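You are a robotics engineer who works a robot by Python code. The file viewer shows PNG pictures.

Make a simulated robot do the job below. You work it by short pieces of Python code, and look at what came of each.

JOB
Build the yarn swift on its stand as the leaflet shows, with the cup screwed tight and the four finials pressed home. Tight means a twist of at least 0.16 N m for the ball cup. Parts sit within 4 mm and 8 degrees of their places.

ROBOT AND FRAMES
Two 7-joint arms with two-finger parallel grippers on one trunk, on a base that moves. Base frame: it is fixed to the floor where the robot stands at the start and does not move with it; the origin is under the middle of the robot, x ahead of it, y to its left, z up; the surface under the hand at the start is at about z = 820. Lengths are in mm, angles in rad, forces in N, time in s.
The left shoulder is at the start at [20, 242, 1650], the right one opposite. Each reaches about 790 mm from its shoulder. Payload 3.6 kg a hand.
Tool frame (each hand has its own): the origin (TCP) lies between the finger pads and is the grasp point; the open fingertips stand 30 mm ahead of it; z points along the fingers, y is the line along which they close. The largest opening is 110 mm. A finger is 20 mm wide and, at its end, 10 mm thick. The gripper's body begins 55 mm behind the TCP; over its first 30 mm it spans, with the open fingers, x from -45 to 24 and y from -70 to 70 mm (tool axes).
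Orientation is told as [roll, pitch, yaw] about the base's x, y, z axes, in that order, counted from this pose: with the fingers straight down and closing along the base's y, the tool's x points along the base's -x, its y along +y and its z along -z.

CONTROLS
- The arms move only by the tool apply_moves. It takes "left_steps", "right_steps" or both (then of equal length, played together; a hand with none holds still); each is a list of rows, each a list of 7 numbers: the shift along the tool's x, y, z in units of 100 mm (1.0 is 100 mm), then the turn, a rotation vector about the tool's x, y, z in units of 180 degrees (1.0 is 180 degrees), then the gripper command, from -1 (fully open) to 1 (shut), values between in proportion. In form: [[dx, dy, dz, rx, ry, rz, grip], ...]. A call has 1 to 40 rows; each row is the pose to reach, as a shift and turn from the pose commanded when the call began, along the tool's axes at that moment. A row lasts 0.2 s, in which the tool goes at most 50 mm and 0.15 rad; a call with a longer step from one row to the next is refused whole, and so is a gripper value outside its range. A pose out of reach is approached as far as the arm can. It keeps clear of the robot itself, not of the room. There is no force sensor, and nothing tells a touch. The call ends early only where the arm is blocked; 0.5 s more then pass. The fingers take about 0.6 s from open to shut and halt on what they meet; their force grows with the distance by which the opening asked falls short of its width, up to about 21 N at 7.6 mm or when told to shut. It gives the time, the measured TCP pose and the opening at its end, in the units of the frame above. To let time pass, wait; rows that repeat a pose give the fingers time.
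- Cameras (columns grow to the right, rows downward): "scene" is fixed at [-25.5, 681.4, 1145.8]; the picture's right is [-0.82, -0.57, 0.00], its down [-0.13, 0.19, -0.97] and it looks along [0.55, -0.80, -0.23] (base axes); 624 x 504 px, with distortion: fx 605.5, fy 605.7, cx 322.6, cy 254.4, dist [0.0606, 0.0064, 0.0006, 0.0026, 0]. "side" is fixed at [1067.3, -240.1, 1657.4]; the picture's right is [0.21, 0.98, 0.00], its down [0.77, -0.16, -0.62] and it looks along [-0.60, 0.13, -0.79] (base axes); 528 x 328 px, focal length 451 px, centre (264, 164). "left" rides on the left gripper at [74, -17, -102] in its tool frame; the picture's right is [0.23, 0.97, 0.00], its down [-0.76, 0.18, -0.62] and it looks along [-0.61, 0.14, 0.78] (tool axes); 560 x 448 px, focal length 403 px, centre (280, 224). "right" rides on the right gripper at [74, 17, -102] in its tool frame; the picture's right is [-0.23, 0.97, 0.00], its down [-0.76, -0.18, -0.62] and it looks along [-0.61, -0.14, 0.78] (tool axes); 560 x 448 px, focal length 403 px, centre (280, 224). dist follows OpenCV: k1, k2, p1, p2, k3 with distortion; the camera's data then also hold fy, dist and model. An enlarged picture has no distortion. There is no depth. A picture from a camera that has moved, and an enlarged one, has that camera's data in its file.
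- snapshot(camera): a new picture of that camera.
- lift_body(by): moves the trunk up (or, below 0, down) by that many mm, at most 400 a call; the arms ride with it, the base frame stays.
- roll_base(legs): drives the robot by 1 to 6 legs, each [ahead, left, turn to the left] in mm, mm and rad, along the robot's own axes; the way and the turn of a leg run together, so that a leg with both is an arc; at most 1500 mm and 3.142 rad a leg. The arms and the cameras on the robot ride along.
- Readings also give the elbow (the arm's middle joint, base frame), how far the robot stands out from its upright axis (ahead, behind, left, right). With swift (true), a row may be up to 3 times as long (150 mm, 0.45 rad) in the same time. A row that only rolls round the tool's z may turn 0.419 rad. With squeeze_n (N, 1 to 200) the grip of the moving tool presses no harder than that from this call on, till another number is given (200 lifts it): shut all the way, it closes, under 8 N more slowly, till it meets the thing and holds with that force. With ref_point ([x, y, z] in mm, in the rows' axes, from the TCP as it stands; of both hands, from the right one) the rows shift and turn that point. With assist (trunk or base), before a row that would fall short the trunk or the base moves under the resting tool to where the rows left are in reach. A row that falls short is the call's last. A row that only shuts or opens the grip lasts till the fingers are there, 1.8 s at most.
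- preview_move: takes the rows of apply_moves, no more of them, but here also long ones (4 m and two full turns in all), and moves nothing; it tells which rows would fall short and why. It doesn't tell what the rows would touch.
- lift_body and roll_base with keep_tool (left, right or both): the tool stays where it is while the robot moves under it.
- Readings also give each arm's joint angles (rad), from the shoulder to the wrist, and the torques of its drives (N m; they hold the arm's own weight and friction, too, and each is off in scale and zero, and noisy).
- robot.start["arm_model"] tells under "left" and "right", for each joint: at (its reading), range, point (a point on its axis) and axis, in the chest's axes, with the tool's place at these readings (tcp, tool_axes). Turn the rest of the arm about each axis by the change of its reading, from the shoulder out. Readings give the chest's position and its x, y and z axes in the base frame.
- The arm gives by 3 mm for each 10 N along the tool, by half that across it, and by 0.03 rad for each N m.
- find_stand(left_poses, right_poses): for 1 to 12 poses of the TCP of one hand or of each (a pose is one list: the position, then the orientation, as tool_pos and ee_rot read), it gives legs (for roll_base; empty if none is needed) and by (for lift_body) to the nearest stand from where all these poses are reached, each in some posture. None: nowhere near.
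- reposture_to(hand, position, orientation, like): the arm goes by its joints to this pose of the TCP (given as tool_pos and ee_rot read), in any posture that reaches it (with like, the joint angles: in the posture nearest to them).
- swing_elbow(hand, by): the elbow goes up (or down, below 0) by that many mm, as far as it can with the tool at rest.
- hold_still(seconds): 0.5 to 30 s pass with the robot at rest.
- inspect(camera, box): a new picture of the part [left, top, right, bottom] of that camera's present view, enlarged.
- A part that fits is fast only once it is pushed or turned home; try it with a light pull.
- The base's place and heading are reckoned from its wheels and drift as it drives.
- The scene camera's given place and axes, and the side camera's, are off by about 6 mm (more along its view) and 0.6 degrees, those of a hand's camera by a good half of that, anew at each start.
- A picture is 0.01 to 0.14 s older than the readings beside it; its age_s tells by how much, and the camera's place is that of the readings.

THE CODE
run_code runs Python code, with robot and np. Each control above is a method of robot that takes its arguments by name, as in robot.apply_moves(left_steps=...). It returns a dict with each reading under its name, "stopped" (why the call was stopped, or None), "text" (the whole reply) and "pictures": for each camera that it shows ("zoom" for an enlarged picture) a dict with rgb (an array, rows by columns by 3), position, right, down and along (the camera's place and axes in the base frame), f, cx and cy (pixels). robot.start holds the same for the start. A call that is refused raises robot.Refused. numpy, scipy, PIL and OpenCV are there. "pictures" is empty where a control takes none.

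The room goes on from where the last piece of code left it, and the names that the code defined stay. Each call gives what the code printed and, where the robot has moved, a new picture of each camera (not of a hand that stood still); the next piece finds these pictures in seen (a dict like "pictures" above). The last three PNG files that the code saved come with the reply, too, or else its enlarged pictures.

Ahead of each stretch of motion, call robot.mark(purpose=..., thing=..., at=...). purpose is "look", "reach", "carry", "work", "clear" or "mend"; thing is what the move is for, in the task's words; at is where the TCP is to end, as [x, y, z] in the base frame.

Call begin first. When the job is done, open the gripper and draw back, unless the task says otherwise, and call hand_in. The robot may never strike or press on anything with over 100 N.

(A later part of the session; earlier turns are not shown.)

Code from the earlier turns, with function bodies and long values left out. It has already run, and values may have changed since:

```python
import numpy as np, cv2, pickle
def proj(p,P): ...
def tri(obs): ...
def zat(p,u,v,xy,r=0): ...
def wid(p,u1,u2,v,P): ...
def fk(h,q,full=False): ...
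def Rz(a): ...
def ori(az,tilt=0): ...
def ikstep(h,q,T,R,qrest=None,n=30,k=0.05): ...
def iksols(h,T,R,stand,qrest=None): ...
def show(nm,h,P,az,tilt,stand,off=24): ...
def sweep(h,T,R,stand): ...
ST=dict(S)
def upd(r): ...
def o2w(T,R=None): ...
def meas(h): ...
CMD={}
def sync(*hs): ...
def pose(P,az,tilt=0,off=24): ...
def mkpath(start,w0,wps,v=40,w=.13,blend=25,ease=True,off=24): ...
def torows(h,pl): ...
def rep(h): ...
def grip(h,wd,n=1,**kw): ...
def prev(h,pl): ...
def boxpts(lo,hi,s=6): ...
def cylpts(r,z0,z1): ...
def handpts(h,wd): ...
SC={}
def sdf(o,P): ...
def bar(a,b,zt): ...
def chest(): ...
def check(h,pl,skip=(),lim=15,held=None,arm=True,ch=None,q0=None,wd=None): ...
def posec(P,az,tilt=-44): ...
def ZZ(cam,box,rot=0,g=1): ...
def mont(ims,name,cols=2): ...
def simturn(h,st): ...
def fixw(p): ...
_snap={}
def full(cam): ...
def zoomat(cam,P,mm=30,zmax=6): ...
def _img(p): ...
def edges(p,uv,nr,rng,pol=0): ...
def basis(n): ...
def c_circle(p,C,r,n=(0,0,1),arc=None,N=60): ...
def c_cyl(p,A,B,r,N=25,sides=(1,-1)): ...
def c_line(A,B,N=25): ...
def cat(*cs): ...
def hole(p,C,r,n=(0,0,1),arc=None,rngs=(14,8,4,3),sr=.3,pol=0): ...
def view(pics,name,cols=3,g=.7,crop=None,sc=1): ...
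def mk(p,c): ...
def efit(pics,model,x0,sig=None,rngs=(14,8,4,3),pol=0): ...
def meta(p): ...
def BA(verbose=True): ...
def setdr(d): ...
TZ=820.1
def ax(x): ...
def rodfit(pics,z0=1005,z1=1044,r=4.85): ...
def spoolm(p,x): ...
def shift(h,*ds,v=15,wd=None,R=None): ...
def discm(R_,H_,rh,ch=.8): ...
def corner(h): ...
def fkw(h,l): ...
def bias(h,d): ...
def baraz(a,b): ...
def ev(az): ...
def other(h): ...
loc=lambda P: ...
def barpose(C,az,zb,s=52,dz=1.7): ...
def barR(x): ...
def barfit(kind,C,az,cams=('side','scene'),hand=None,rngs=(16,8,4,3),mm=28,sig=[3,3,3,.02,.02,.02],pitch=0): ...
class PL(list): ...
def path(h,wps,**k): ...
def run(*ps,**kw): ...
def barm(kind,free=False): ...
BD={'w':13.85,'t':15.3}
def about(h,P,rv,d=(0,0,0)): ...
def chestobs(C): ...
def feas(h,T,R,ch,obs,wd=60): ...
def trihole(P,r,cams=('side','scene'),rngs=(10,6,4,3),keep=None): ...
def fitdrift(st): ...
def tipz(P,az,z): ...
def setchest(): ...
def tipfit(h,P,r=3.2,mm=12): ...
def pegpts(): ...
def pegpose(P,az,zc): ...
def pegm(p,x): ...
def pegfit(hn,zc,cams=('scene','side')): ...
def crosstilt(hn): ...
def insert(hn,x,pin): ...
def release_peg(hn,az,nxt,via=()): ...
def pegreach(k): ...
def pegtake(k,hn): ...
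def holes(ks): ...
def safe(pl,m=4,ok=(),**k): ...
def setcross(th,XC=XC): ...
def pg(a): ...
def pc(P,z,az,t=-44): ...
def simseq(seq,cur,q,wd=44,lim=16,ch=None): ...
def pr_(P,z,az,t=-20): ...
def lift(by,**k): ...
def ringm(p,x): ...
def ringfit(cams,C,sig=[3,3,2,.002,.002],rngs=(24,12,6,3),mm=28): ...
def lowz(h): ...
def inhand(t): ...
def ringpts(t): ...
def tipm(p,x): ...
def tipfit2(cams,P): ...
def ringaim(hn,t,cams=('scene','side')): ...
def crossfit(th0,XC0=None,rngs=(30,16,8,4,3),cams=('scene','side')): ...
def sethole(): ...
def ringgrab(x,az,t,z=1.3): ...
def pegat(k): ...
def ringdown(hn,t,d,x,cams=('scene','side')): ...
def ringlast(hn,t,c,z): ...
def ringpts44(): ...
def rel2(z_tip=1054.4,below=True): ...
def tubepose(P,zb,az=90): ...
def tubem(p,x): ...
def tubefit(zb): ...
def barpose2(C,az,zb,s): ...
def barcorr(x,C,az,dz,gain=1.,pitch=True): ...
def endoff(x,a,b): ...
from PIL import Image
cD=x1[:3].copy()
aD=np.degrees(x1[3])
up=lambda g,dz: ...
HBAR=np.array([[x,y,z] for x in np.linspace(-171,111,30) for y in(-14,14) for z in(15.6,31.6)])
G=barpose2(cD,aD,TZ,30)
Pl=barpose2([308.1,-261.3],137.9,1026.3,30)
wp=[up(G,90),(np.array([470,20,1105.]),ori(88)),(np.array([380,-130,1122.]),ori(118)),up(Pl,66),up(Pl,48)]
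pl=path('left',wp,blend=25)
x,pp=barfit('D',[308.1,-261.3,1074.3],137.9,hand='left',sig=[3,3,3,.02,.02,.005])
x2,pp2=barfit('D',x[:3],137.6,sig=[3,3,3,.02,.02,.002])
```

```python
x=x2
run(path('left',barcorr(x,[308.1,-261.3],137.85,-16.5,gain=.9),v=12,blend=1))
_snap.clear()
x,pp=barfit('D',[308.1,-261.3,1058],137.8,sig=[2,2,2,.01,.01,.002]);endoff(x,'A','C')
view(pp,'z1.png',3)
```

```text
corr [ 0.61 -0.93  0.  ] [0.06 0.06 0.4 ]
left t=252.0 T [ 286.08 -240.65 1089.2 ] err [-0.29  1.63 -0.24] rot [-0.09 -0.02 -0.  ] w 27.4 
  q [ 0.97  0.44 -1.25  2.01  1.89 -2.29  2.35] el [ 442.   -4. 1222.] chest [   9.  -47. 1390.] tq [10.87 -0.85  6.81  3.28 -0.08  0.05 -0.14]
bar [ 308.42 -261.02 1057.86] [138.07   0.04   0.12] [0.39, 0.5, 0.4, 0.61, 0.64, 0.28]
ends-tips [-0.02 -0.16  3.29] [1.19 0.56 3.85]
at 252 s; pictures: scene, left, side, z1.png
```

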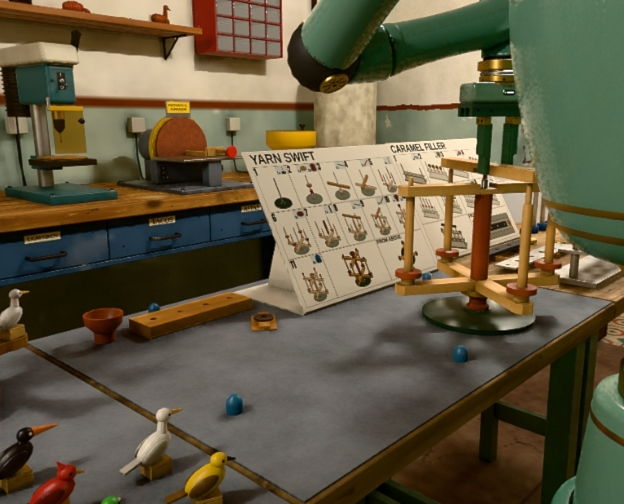

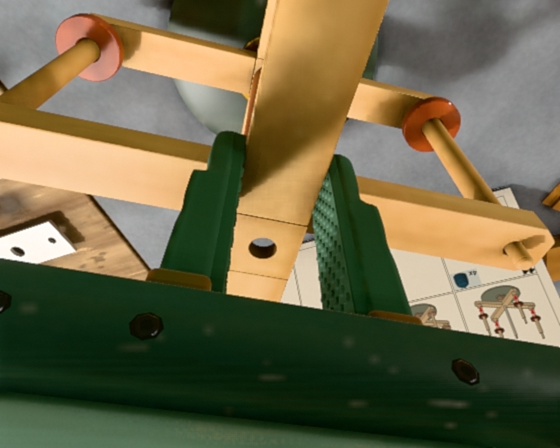

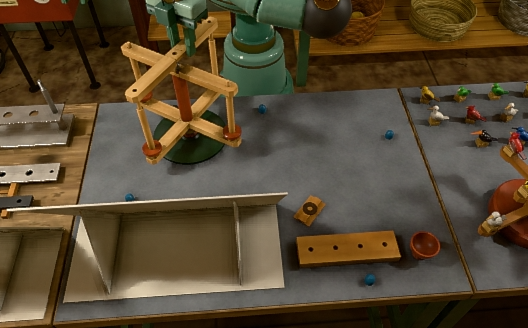

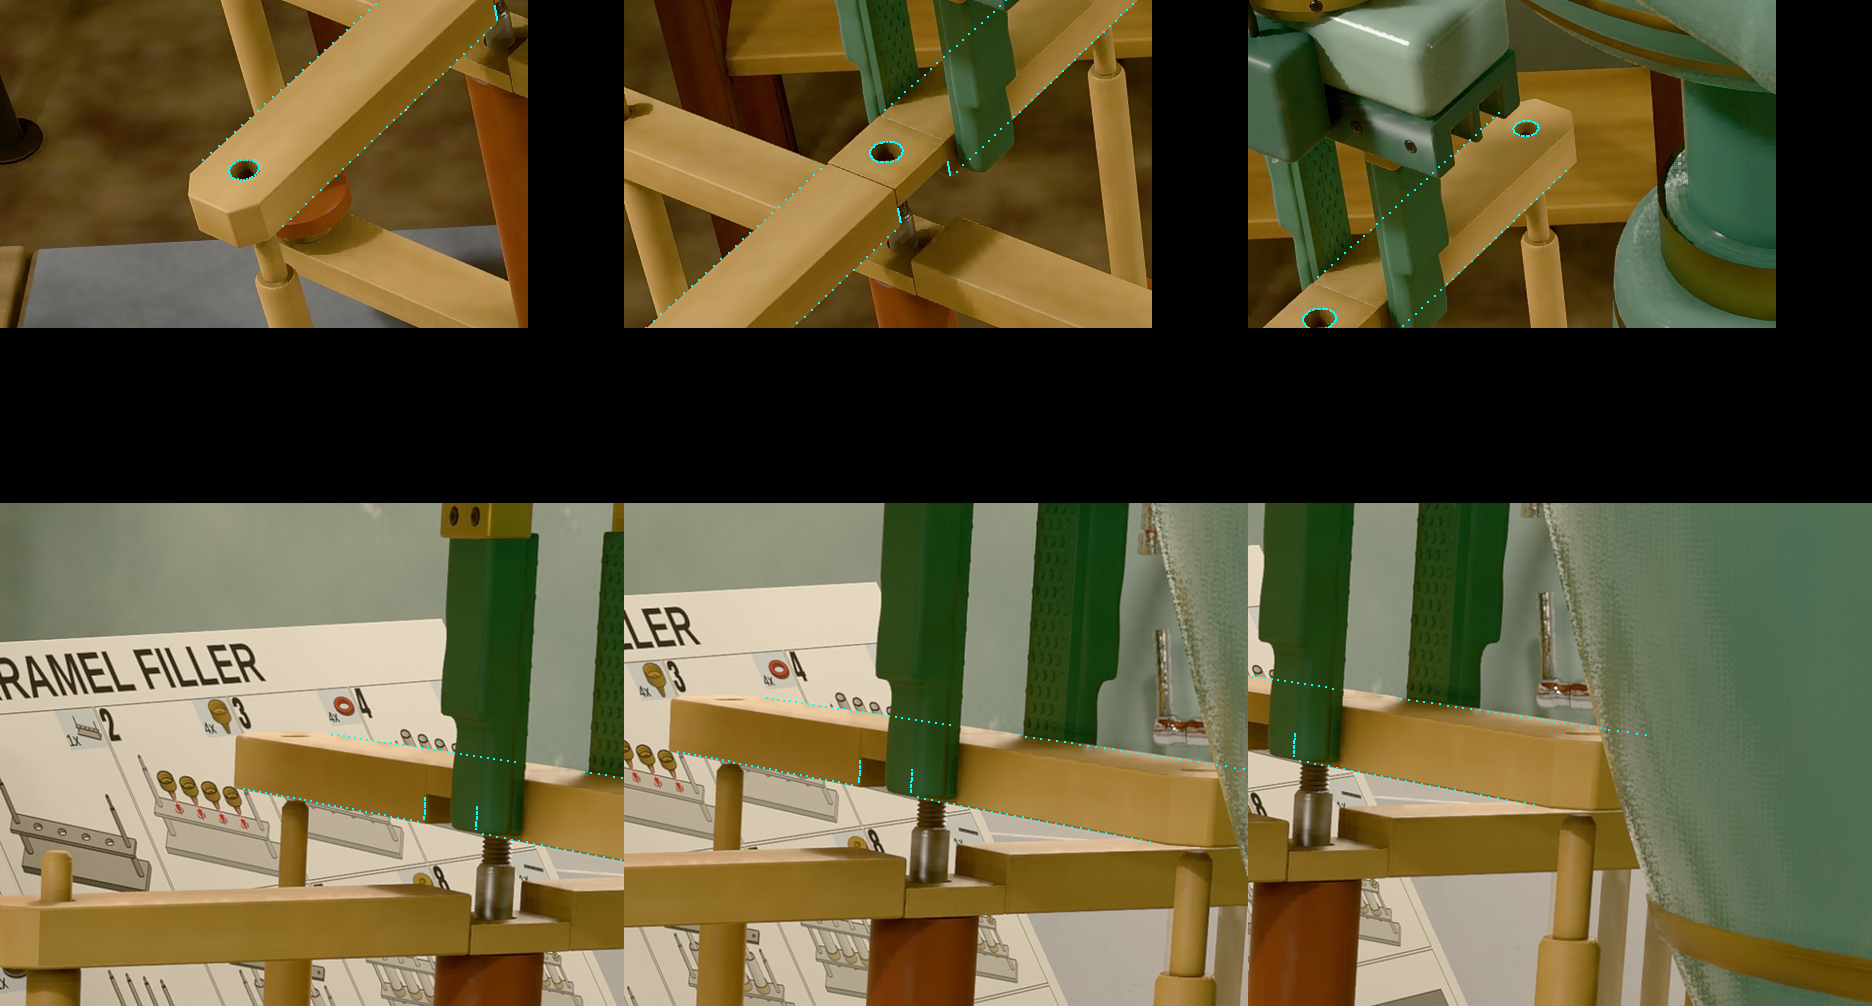

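```python
run(path('left',barcorr(x,[308.1,-261.3],137.87,-12.5,gain=.8),v=6,blend=1))
_snap.clear()
x,pp=barfit('D',[308.1,-261.3,1045.4],137.9,sig=[2,2,2,.01,.02,.002]);endoff(x,'A','C')
xU,ppU=barfit('U',[308.2,-261.5,1026.4],48.7,sig=[1,1,.3,.02,.002,.001])
view(pp,'z1.png',3)
```

```text
corr [-0.25 -0.23  0.  ] [ 0.03  0.03 -0.2 ]
left t=253.0 T [ 285.21 -242.37 1077.2 ] err [-0.97  0.09  0.24] rot [-0.11 -0.2   0.04] w 27.4 
  q [ 0.93  0.43 -1.25  2.    1.84 -2.27  2.32] el [ 438.   -0. 1211.] chest [   8.  -47. 1390.] tq [11.22 -0.83  6.95  3.62 -0.07  0.03 -0.14]
bar [ 308.12 -261.5  1045.93] [137.99  -0.08   0.14] [0.39, 0.51, 0.35, 0.65, 0.87, 0.44]
ends-tips [-0.21 -0.52 -8.39] [ 0.79 -0.04 -8.34]
bar [ 308.17 -261.32 1026.46] [48.65 -0.01 -0.02] [0.32, 0.49, 0.34, 0.22, 0.44, 0.4]
at 253 s; pictures: scene, left, side, z1.png
```

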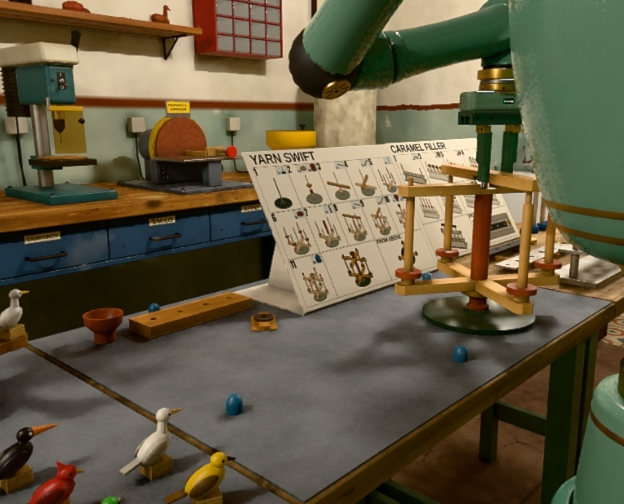

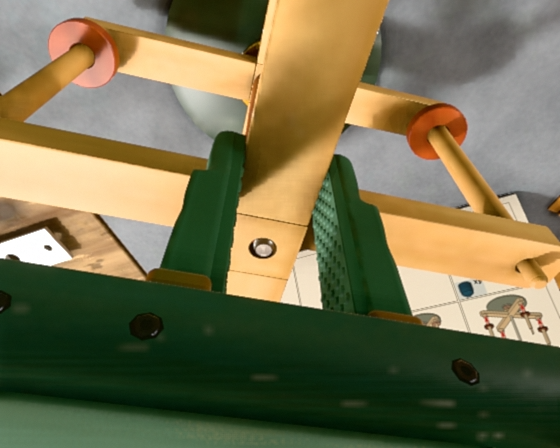

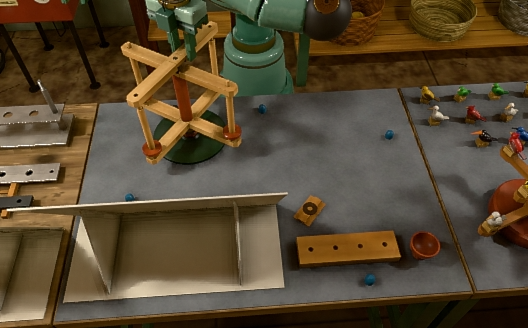

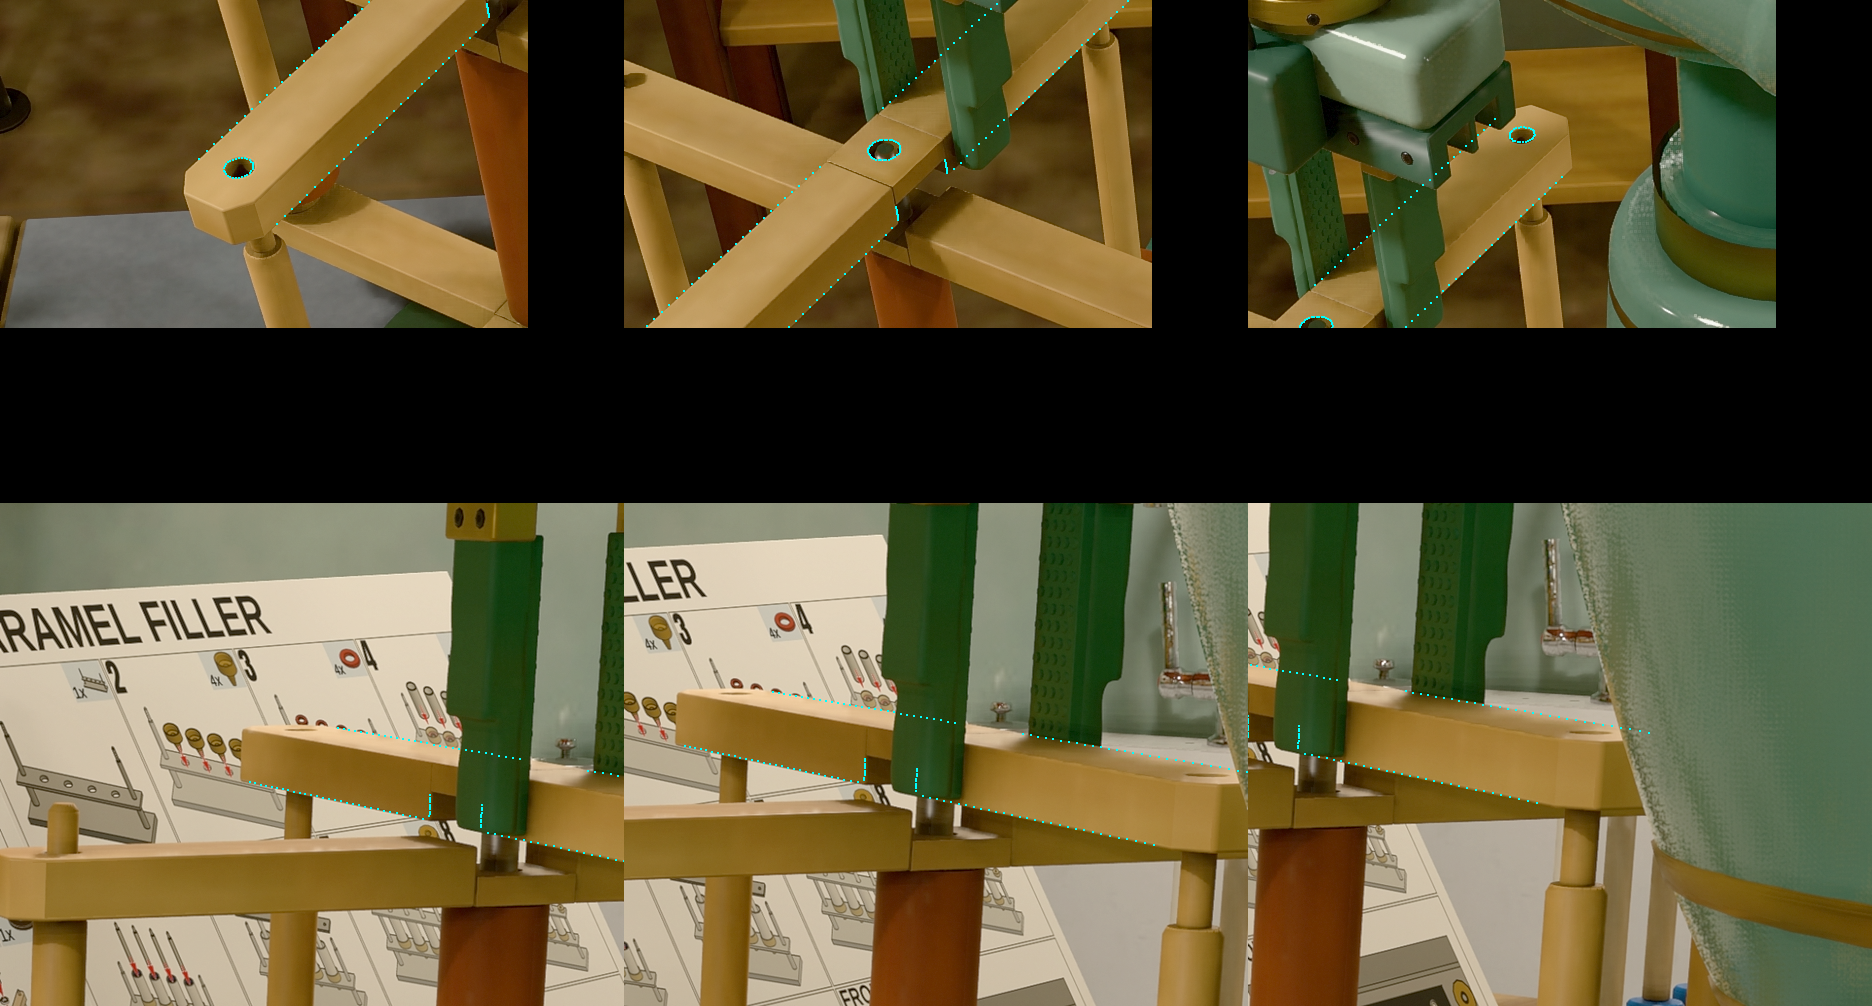

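```python
run(path('left',barcorr(x,[308.2,-261.35],138.15,-10.5,gain=.9),v=5,blend=1))
_snap.clear()
x,pp=barfit('D',[308.1,-261.3,1035.4],138.1,sig=[2,2,3,.01,.03,.002]);endoff(x,'A','C')
view(pp,'z1.png',3)
```

```text
corr [0.07 0.14 0.  ] [-0.05 -0.06  0.16]
left t=254.1 T [ 286.81 -242.34 1064.8 ] err [ 0.63  0.01 -1.62] rot [-0.14 -0.16  0.01] w 27.4 
  q [ 0.89  0.42 -1.23  1.98  1.8  -2.28  2.29] el [ 431.    2. 1206.] chest [   8.  -47. 1390.] tq [10.82 -0.73  6.7   3.68 -0.07  0.04 -0.15]
bar [ 308.29 -261.85 1035.62] [138.11   0.08   0.09] [0.33, 0.47, 0.27, 0.43, 0.6, 0.38]
ends-tips [ -0.21  -1.06 -19.03] [  1.13  -0.2  -18.32]
at 254 s; pictures: scene, left, side, z1.png
```

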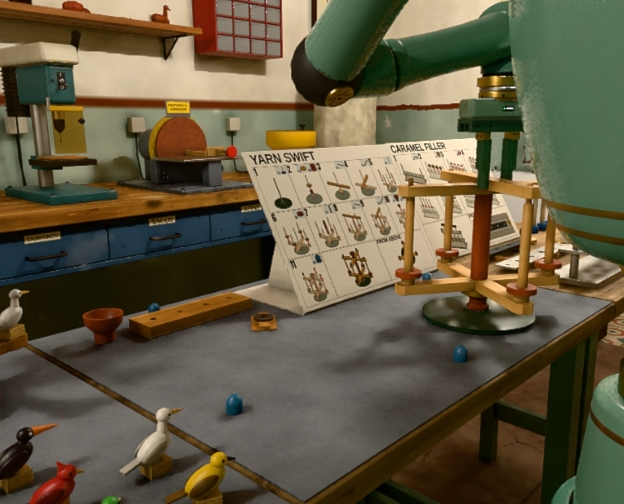

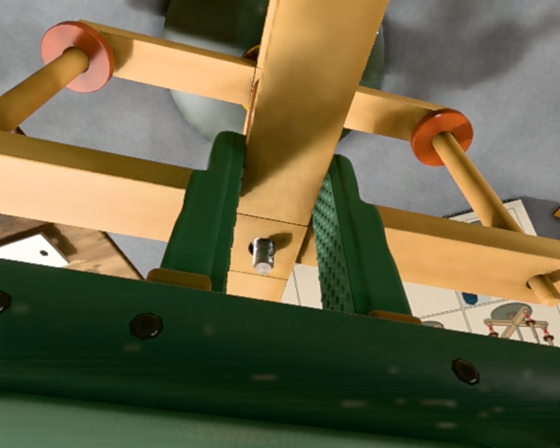

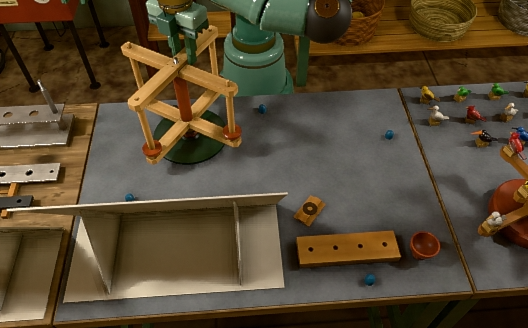

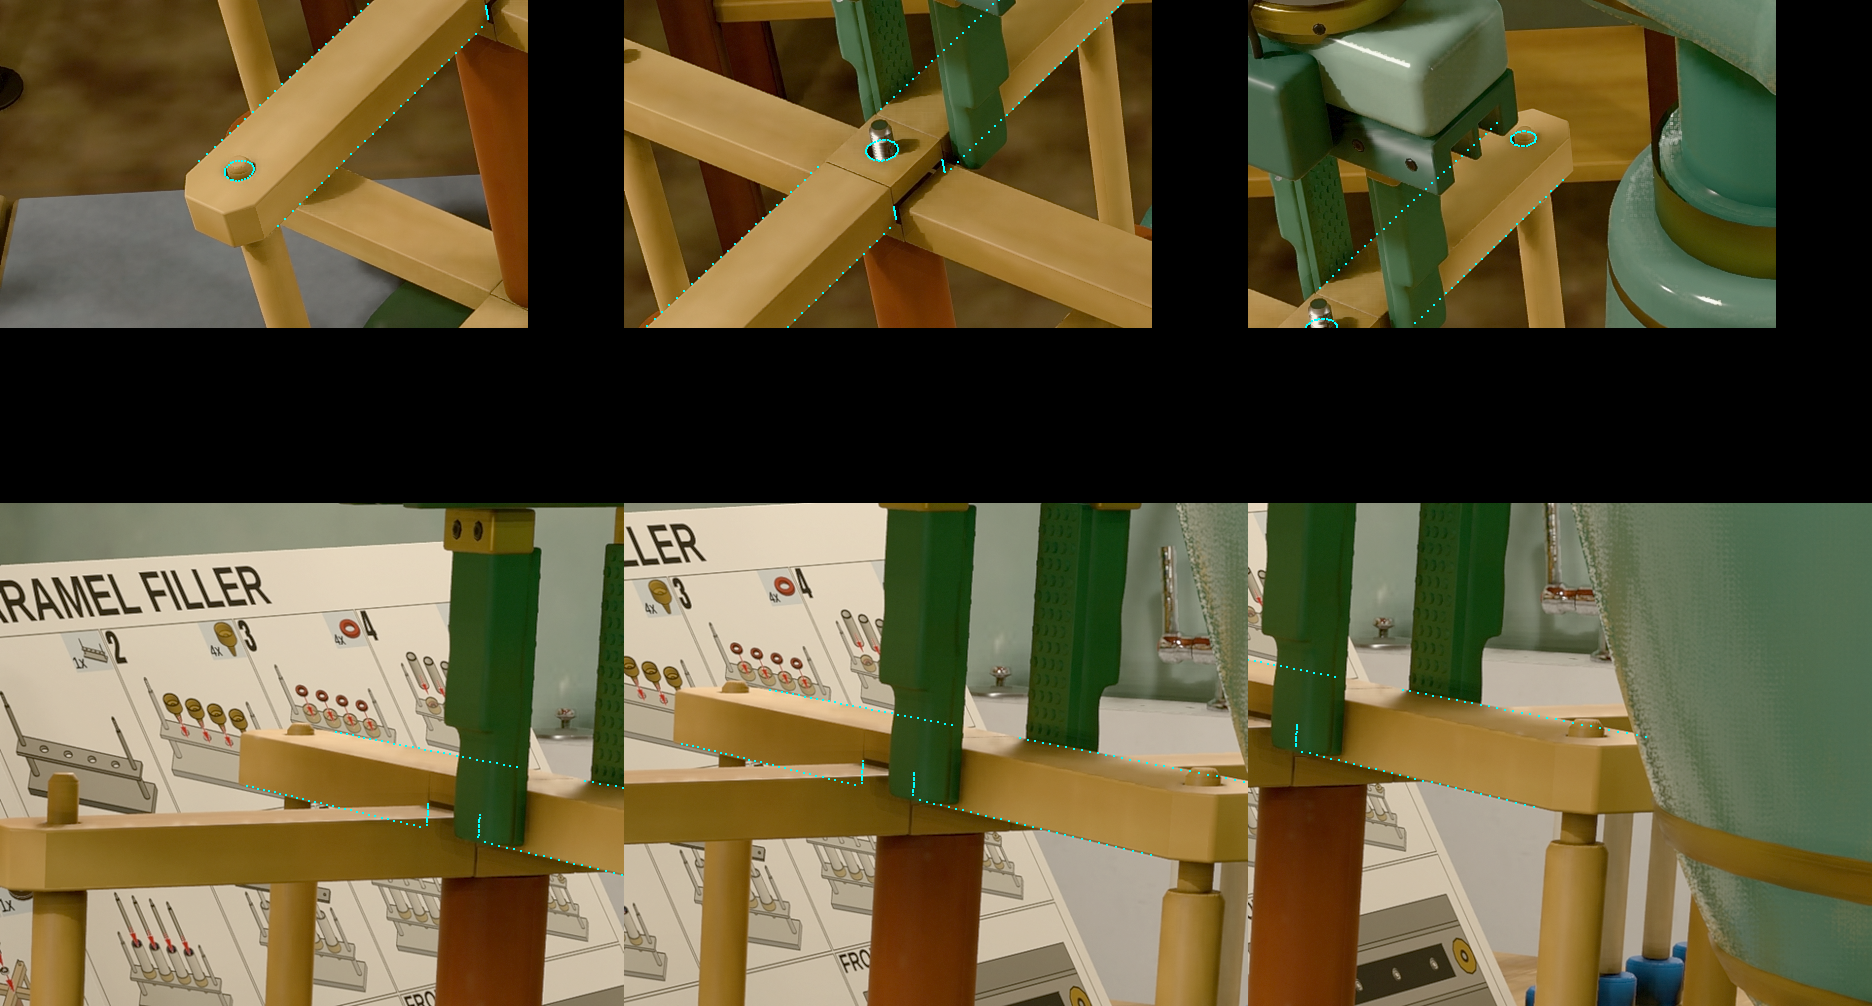

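```python
xU,ppU=barfit('U',[308.2,-261.4,1026.4],48.7,sig=[1,1,.3,.02,.002,.001])
g1,g2=barcorr(x,[308.2,-261.35],138.3,-4.5,gain=1.,pitch=False)
g1=(g1[0]+[0,0,1.3],g1[1])
run(left=[(*g1,0),(*g1,0),(g2[0]+[0,0,2.5],g2[1],0),(*g2,0)])
_snap.clear()
x,pp=barfit('D',[308.1,-261.3,1031.2],138.2,sig=[2,2,3,.01,.03,.002]);endoff(x,'A','C')
view(pp,'z1.png',3)
```

```text
bar [ 308.56 -260.95 1026.56] [48.75  0.05 -0.03] [0.37, 0.5, 0.34, 0.18, 0.4, 0.39]
corr [-0.09  0.5   0.  ] [0.   0.   0.19]
left t=255.2 T [ 285.77 -240.26 1065.5 ] err [-0.25  1.67  3.58] rot [-0.25 -0.37 -0.06] w 27.4 
  q [ 0.89  0.43 -1.23  1.98  1.79 -2.27  2.29] el [ 429.    5. 1206.] chest [   8.  -46. 1390.] tq [ 9.91 -0.29  5.35  2.7   0.01 -0.01 -0.19]
bar [ 308.66 -260.89 1034.4 ] [138.13   0.34   0.08] [0.33, 0.48, 0.3, 0.43, 0.56, 0.34]
ends-tips [  0.14  -0.13 -20.83] [  1.53   0.79 -18.95]
at 255 s; pictures: scene, side, z1.png
```

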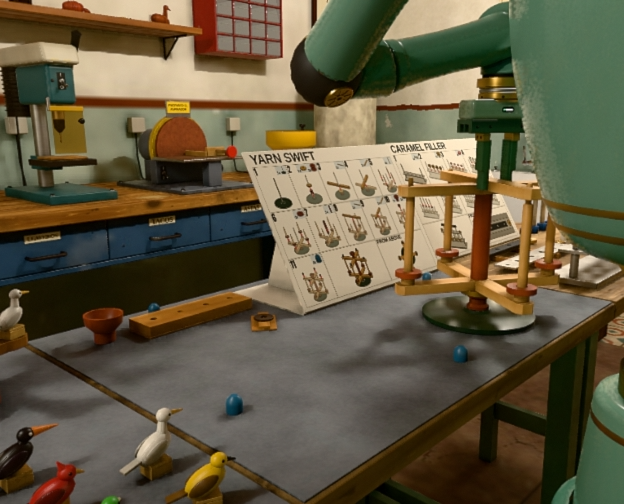

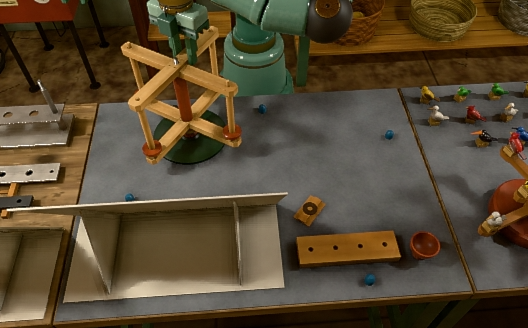

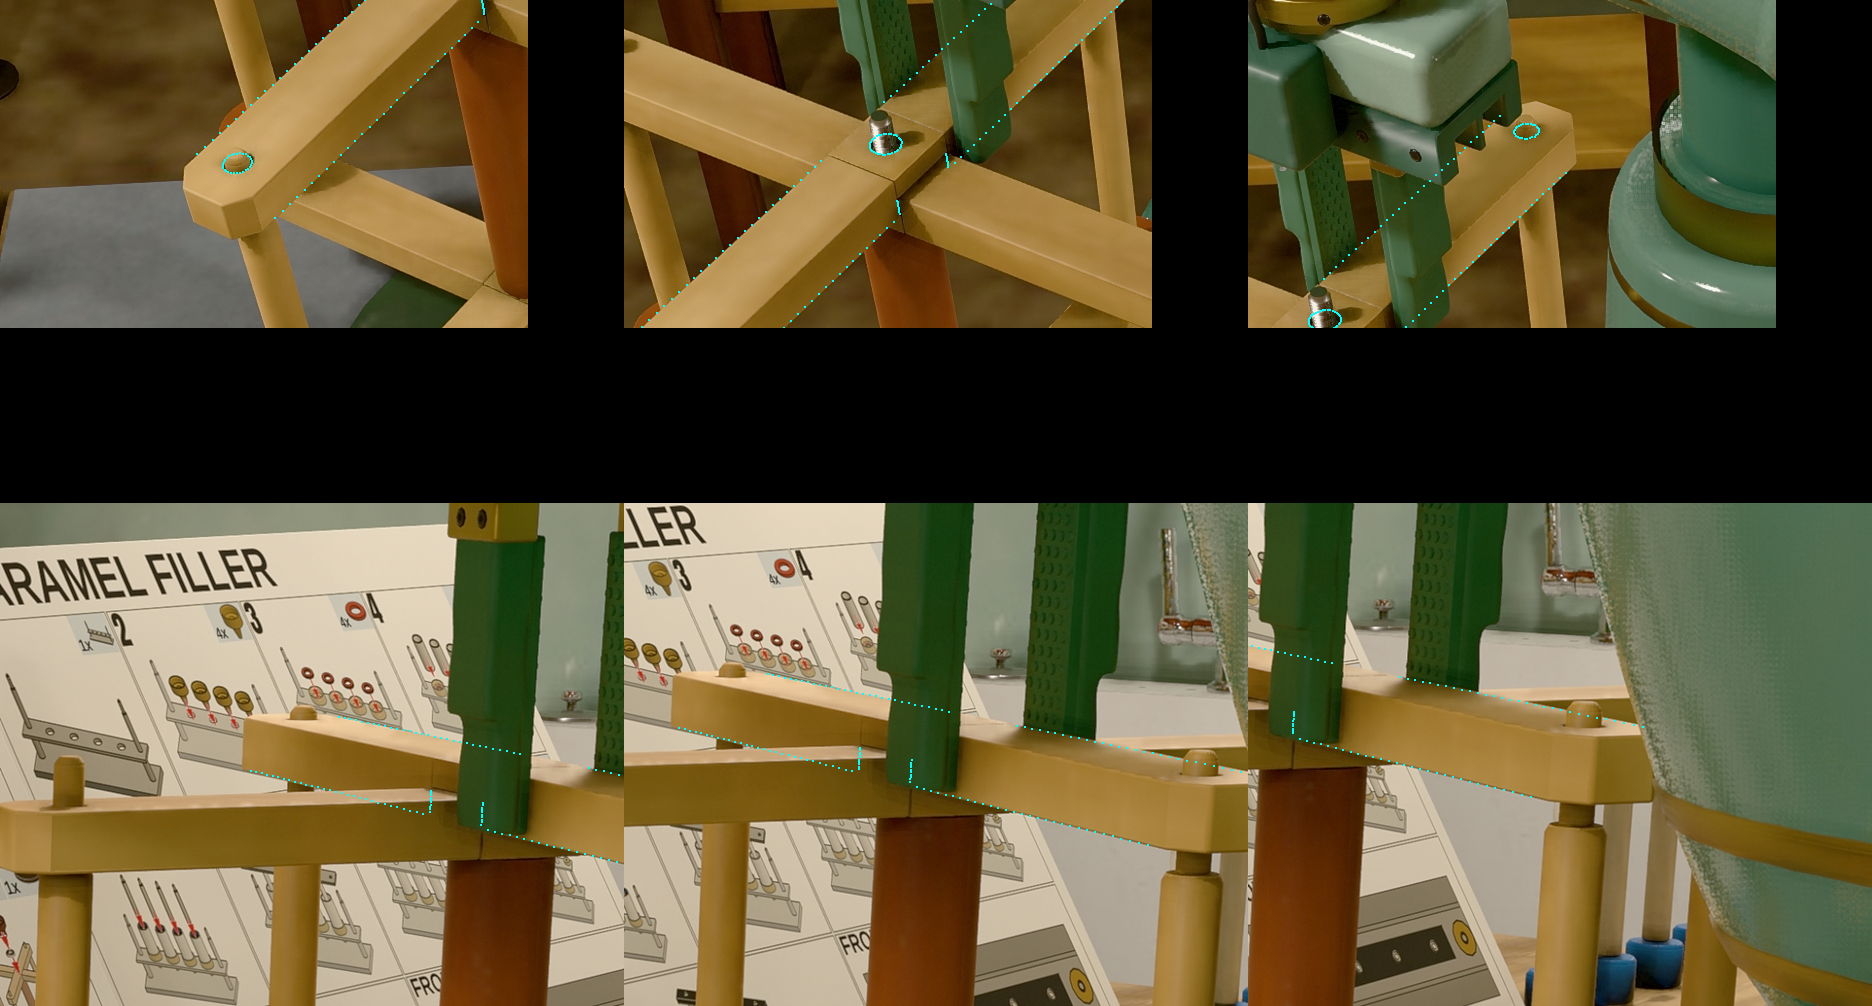

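```python
_snap.clear()
C0=np.array([308.3,-261.3,1040])
ps=[zoomat('side',C0,12),zoomat('scene',C0,12),zoomat('left',C0+[0,0,8],14)]
for i,p in enumerate(ps):
    Image.fromarray(p['rgb']).resize((p['rgb'].shape[1]*2,p['rgb'].shape[0]*2),Image.BICUBIC).save('z%d.png'%(i+1))
for it in range(3):
    _snap.clear()
    x,pp=barfit('D',[308.4,-261.1,1034.4],138.2,sig=[2,2,3,.01,.03,.002],mm=20)
print(BD)
```

```text
bar [ 308.68 -260.86 1034.43] [138.12   0.35   0.1 ] [0.33, 0.5, 0.29, 0.44, 0.56, 0.34]
bar [ 308.67 -260.87 1034.42] [138.13   0.35   0.1 ] [0.33, 0.5, 0.31, 0.43, 0.59, 0.36]
bar [ 308.69 -260.88 1034.43] [138.13   0.35   0.1 ] [0.33, 0.51, 0.3, 0.44, 0.59, 0.33]
{'w': 13.85, 't': 15.3}
at 255 s; pictures: z1.png, z2.png, z3.png
```

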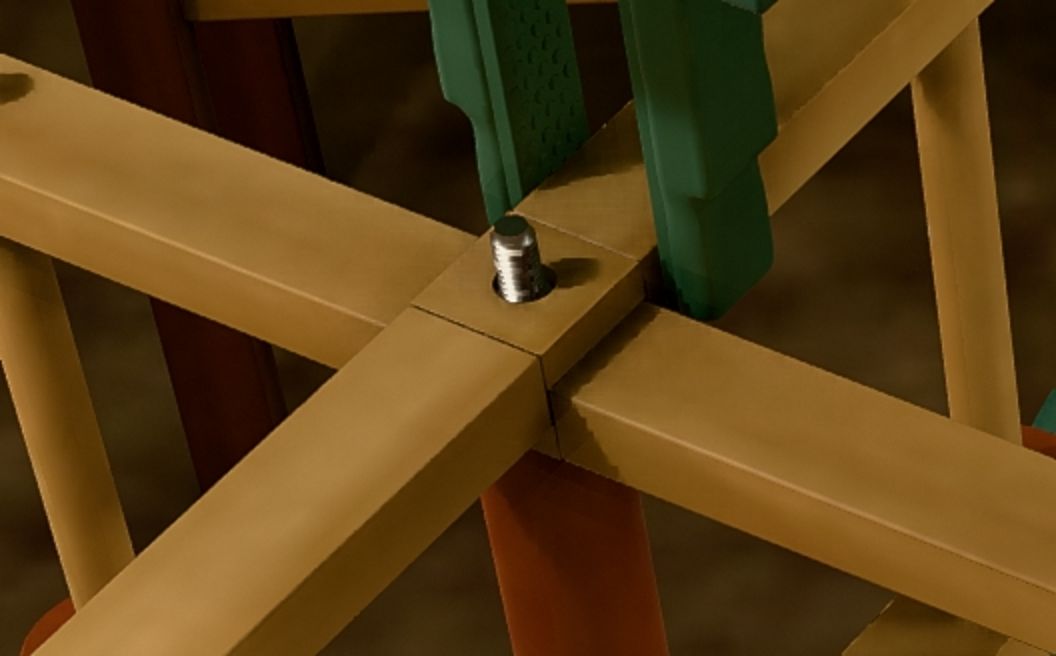

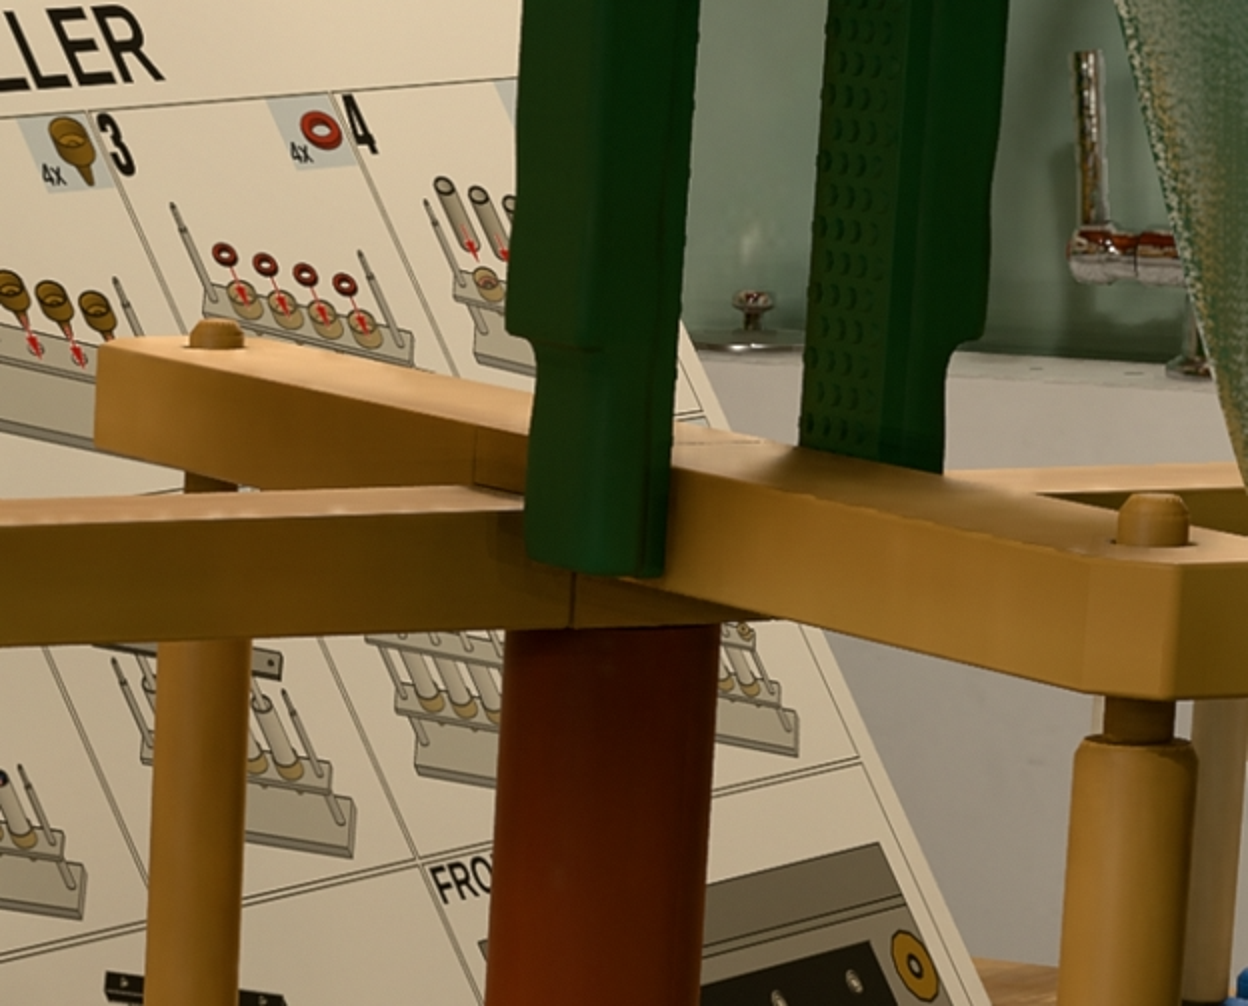

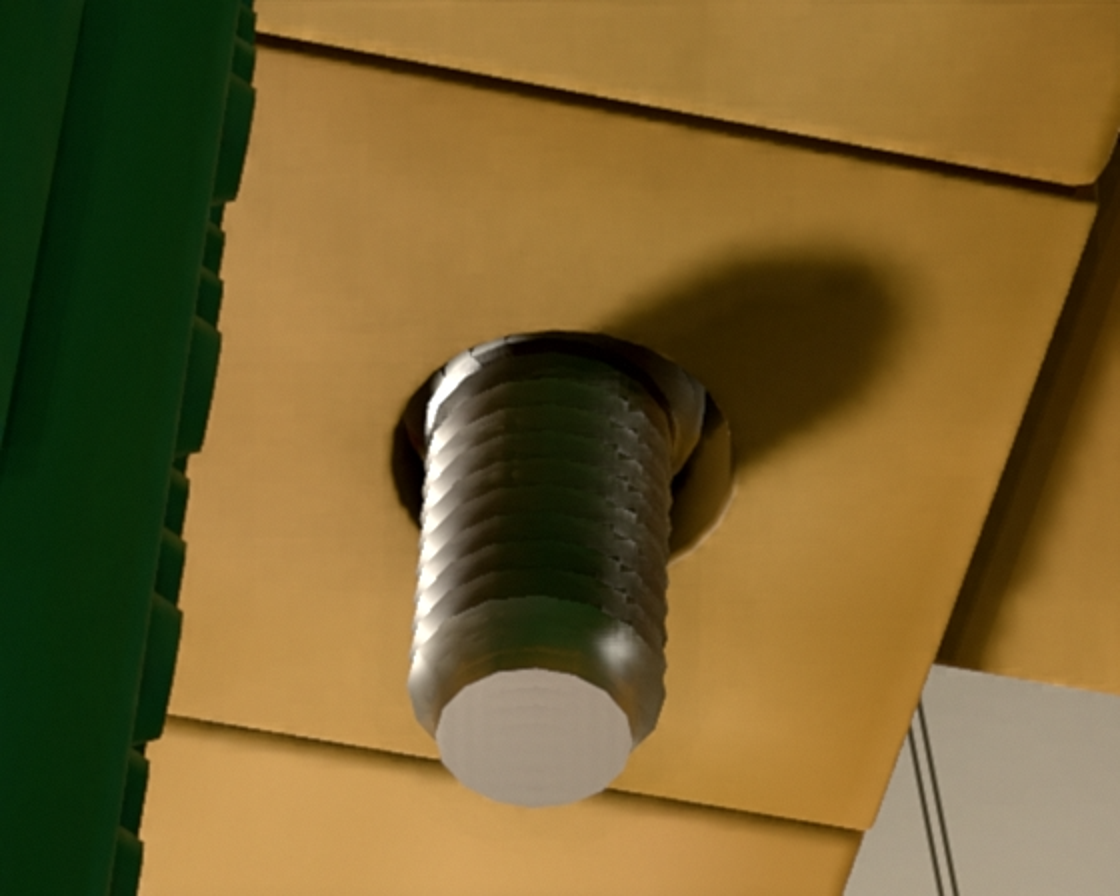

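```python
T,R=CMD['left'];u=ev(48.6);Z1=np.array([0,0,1.])
robot.mark(purpose='work',thing='upper notch-down arm',at=list(map(float,T-0.8*u-5*Z1)))
run(left=[(T+2.2*Z1-.2*u,R,0),(T+2.2*Z1-.55*u,R,0),(T+2.0*Z1-.9*u,R,0),(T+1.5*Z1-.9*u,R,0)])
_snap.clear()
x,pp=barfit('D',[308.4,-261.1,1033.4],138.2,sig=[2,2,3,.01,.03,.002],mm=20)
p=zoomat('left',C0+[0,0,8],14);Image.fromarray(p['rgb']).save('z1.png')
```

```text
left t=256.0 T [ 286.33 -242.95 1064.8 ] err [ 0.9  -0.35  1.38] rot [-0.14 -0.24 -0.18] w 27.4 
  q [ 0.89  0.42 -1.24  1.98  1.79 -2.27  2.29] el [ 431.    2. 1205.] chest [   9.  -47. 1390.] tq [ 9.42 -1.19  6.09  4.01  0.3   0.36 -0.23]
bar [ 308.17 -261.23 1034.48] [138.23   0.26   0.08] [0.33, 0.49, 0.3, 0.39, 0.54, 0.38]
at 256 s; pictures: scene, side, z1.png
```

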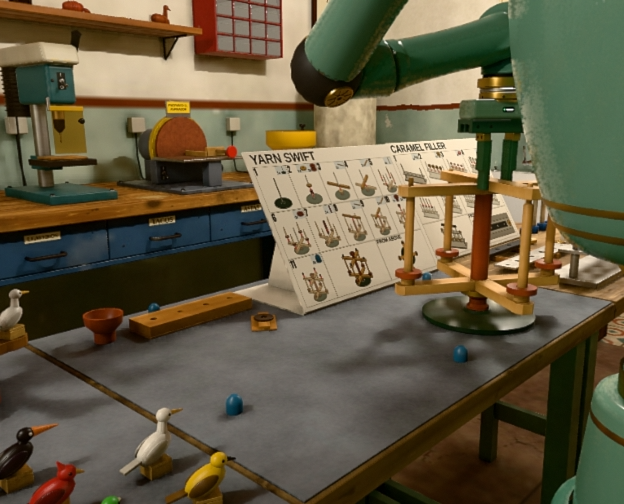

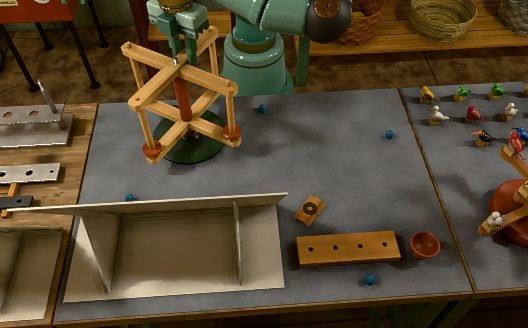

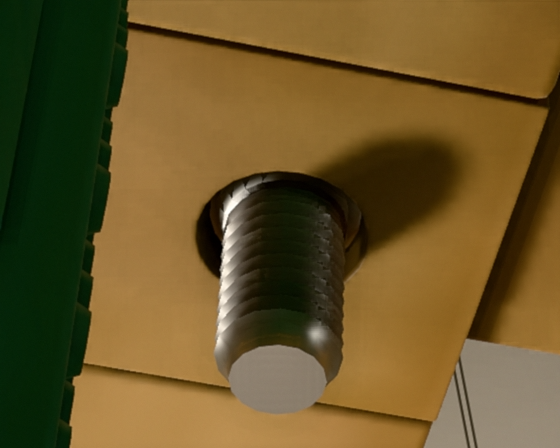

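```python
_snap.clear()
xU,ppU=barfit('U',[308.2,-261.4,1026.4],48.7,sig=[1,1,.3,.02,.002,.001])
ps=[zoomat('side',C0,12),zoomat('scene',C0,12),zoomat('left',C0+[0,0,2]+14*u,25)]
def cropz(p,P,hw,sc):
    uv=proj(p,np.array(P,float));uv=np.ravel(uv);im=Image.fromarray(p['rgb']).crop((int(uv[0]-hw),int(uv[1]-hw),int(uv[0]+hw),int(uv[1]+hw)))
    return im.resize((2*hw*sc,2*hw*sc),Image.BICUBIC)
im=cropz(ps[0],C0,80,6);im.point(lambda v:255*(v/255)**.7).save('z1.png')
im=cropz(ps[1],C0,100,5);im.point(lambda v:255*(v/255)**.7).save('z2.png')
Image.fromarray(ps[2]['rgb']).resize((1120,896),Image.BICUBIC).point(lambda v:255*(v/255)**.7).save('z3.png')
```

```text
bar [ 308.29 -260.87 1026.58] [48.84  0.07 -0.03] [0.38, 0.48, 0.37, 0.18, 0.43, 0.39]
at 256 s; pictures: z1.png, z2.png, z3.png
```

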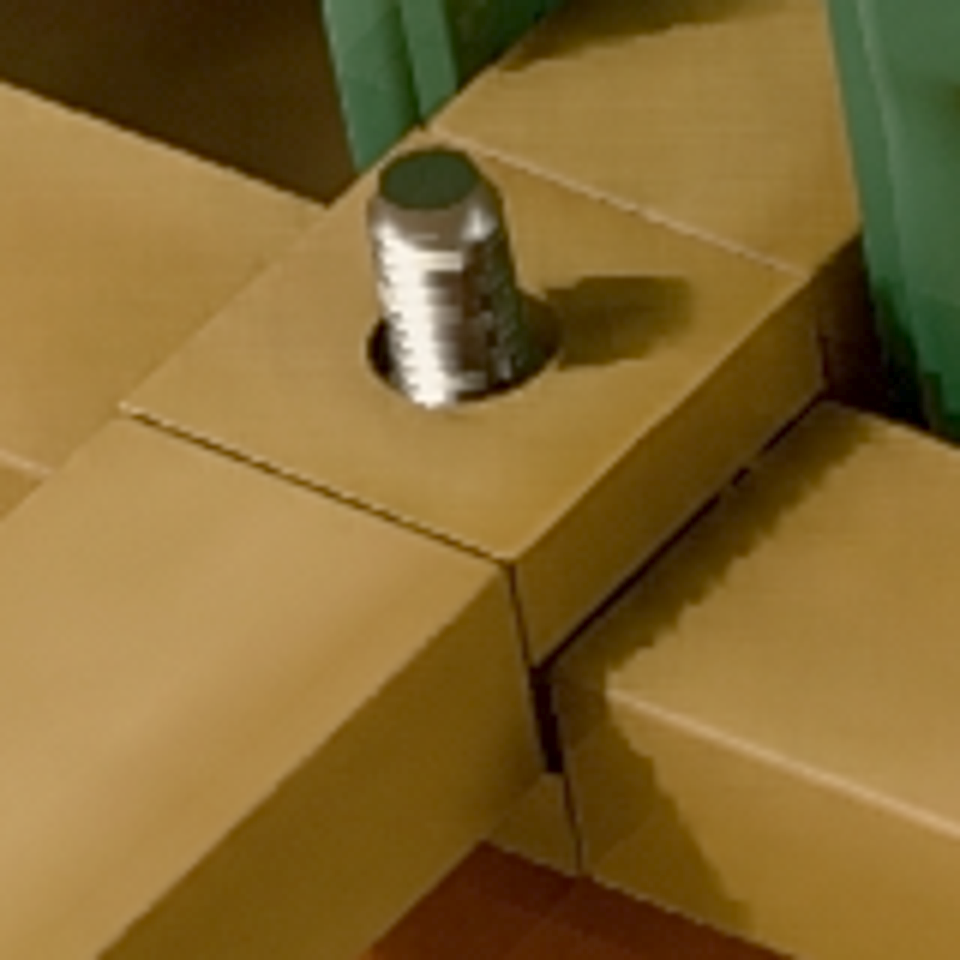

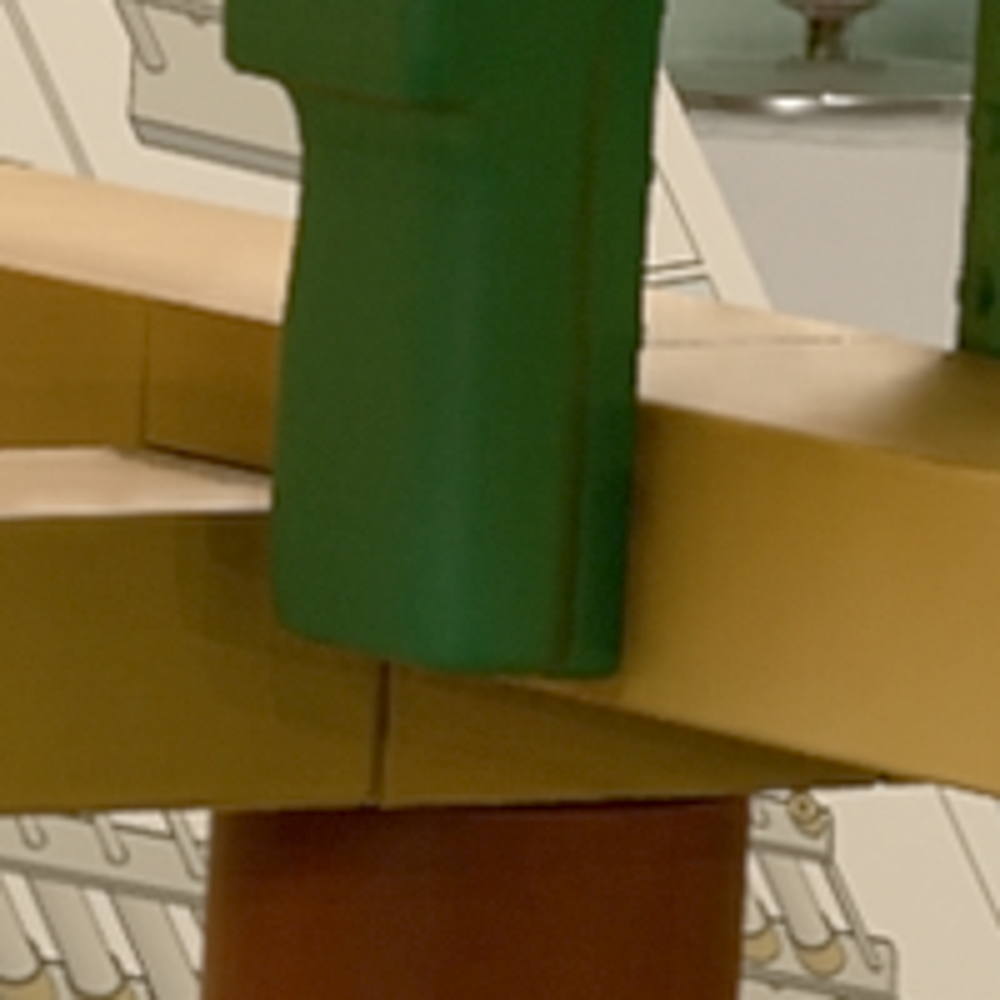

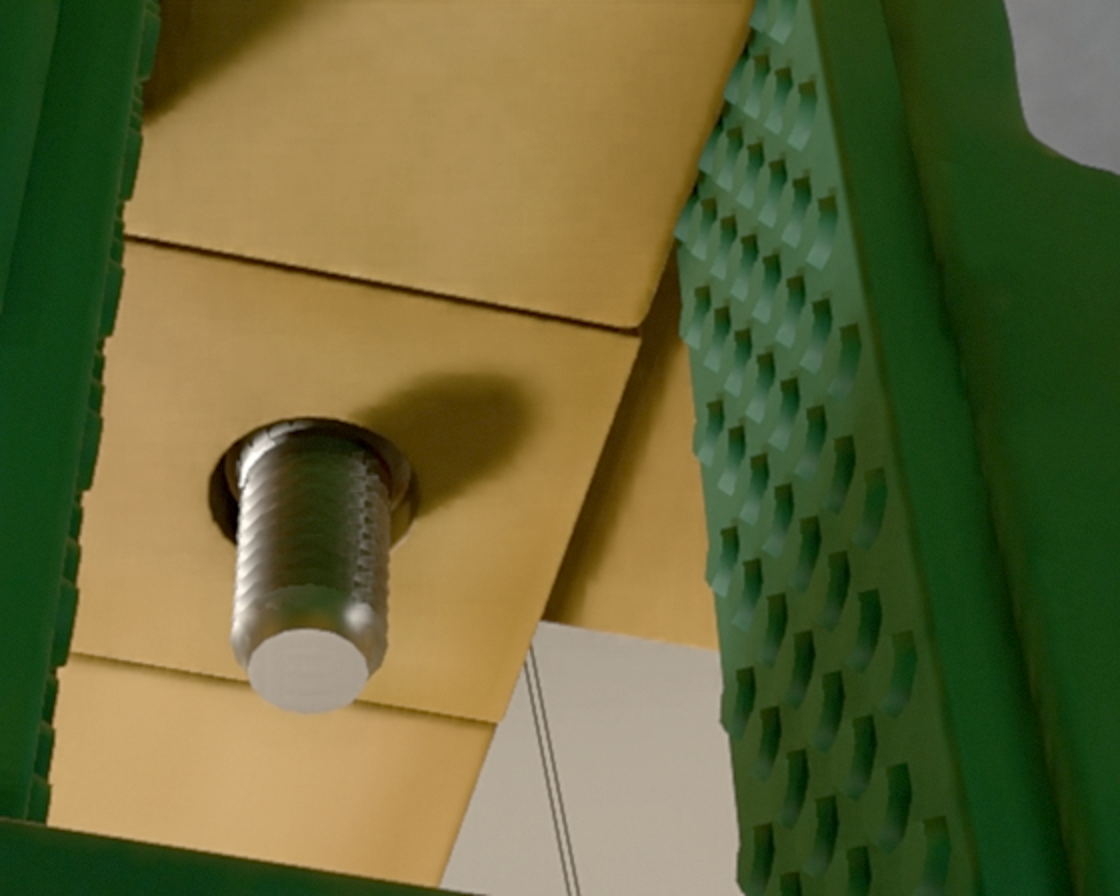

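```python
d_=ev(138.4)
g=about('left',x[:3],[0,0,np.radians(.45)],.42*d_+.22*u)
run(left=[((g[0]+CMD['left'][0])/2+1.2*Z1,g[1],0),(g[0]+1.2*Z1,g[1],0),(g[0],g[1],0),(g[0]-1.5*Z1,g[1],0)])
_snap.clear()
x,pp=barfit('D',[308.1,-261.0,1032.4],138.6,sig=[2,2,3,.01,.03,.002],mm=20)
xU,ppU=barfit('U',[308.2,-261.4,1026.4],48.7,sig=[1,1,.3,.02,.002,.001])
p=zoomat('side',C0,12);im=cropz(p,C0,80,6);im.point(lambda v:255*(v/255)**.7).save('z1.png')
```

```text
left t=257.2 T [ 284.81 -241.98 1063.7 ] err [-0.31  0.36  1.78] rot [-0.46 -0.26 -0.23] w 27.4 
  q [ 0.88  0.43 -1.24  1.98  1.78 -2.27  2.29] el [ 430.    3. 1203.] chest [   8.  -47. 1388.] tq [ 9.46 -1.11  5.96  3.8   0.44  0.38 -0.23]
bar [ 308.12 -261.38 1031.6 ] [138.63   0.32   0.1 ] [0.35, 0.47, 0.29, 0.47, 0.63, 0.35]
bar [ 308.38 -261.22 1026.6 ] [48.83  0.06 -0.02] [0.36, 0.48, 0.35, 0.17, 0.43, 0.42]
at 257 s; pictures: scene, side, z1.png
```

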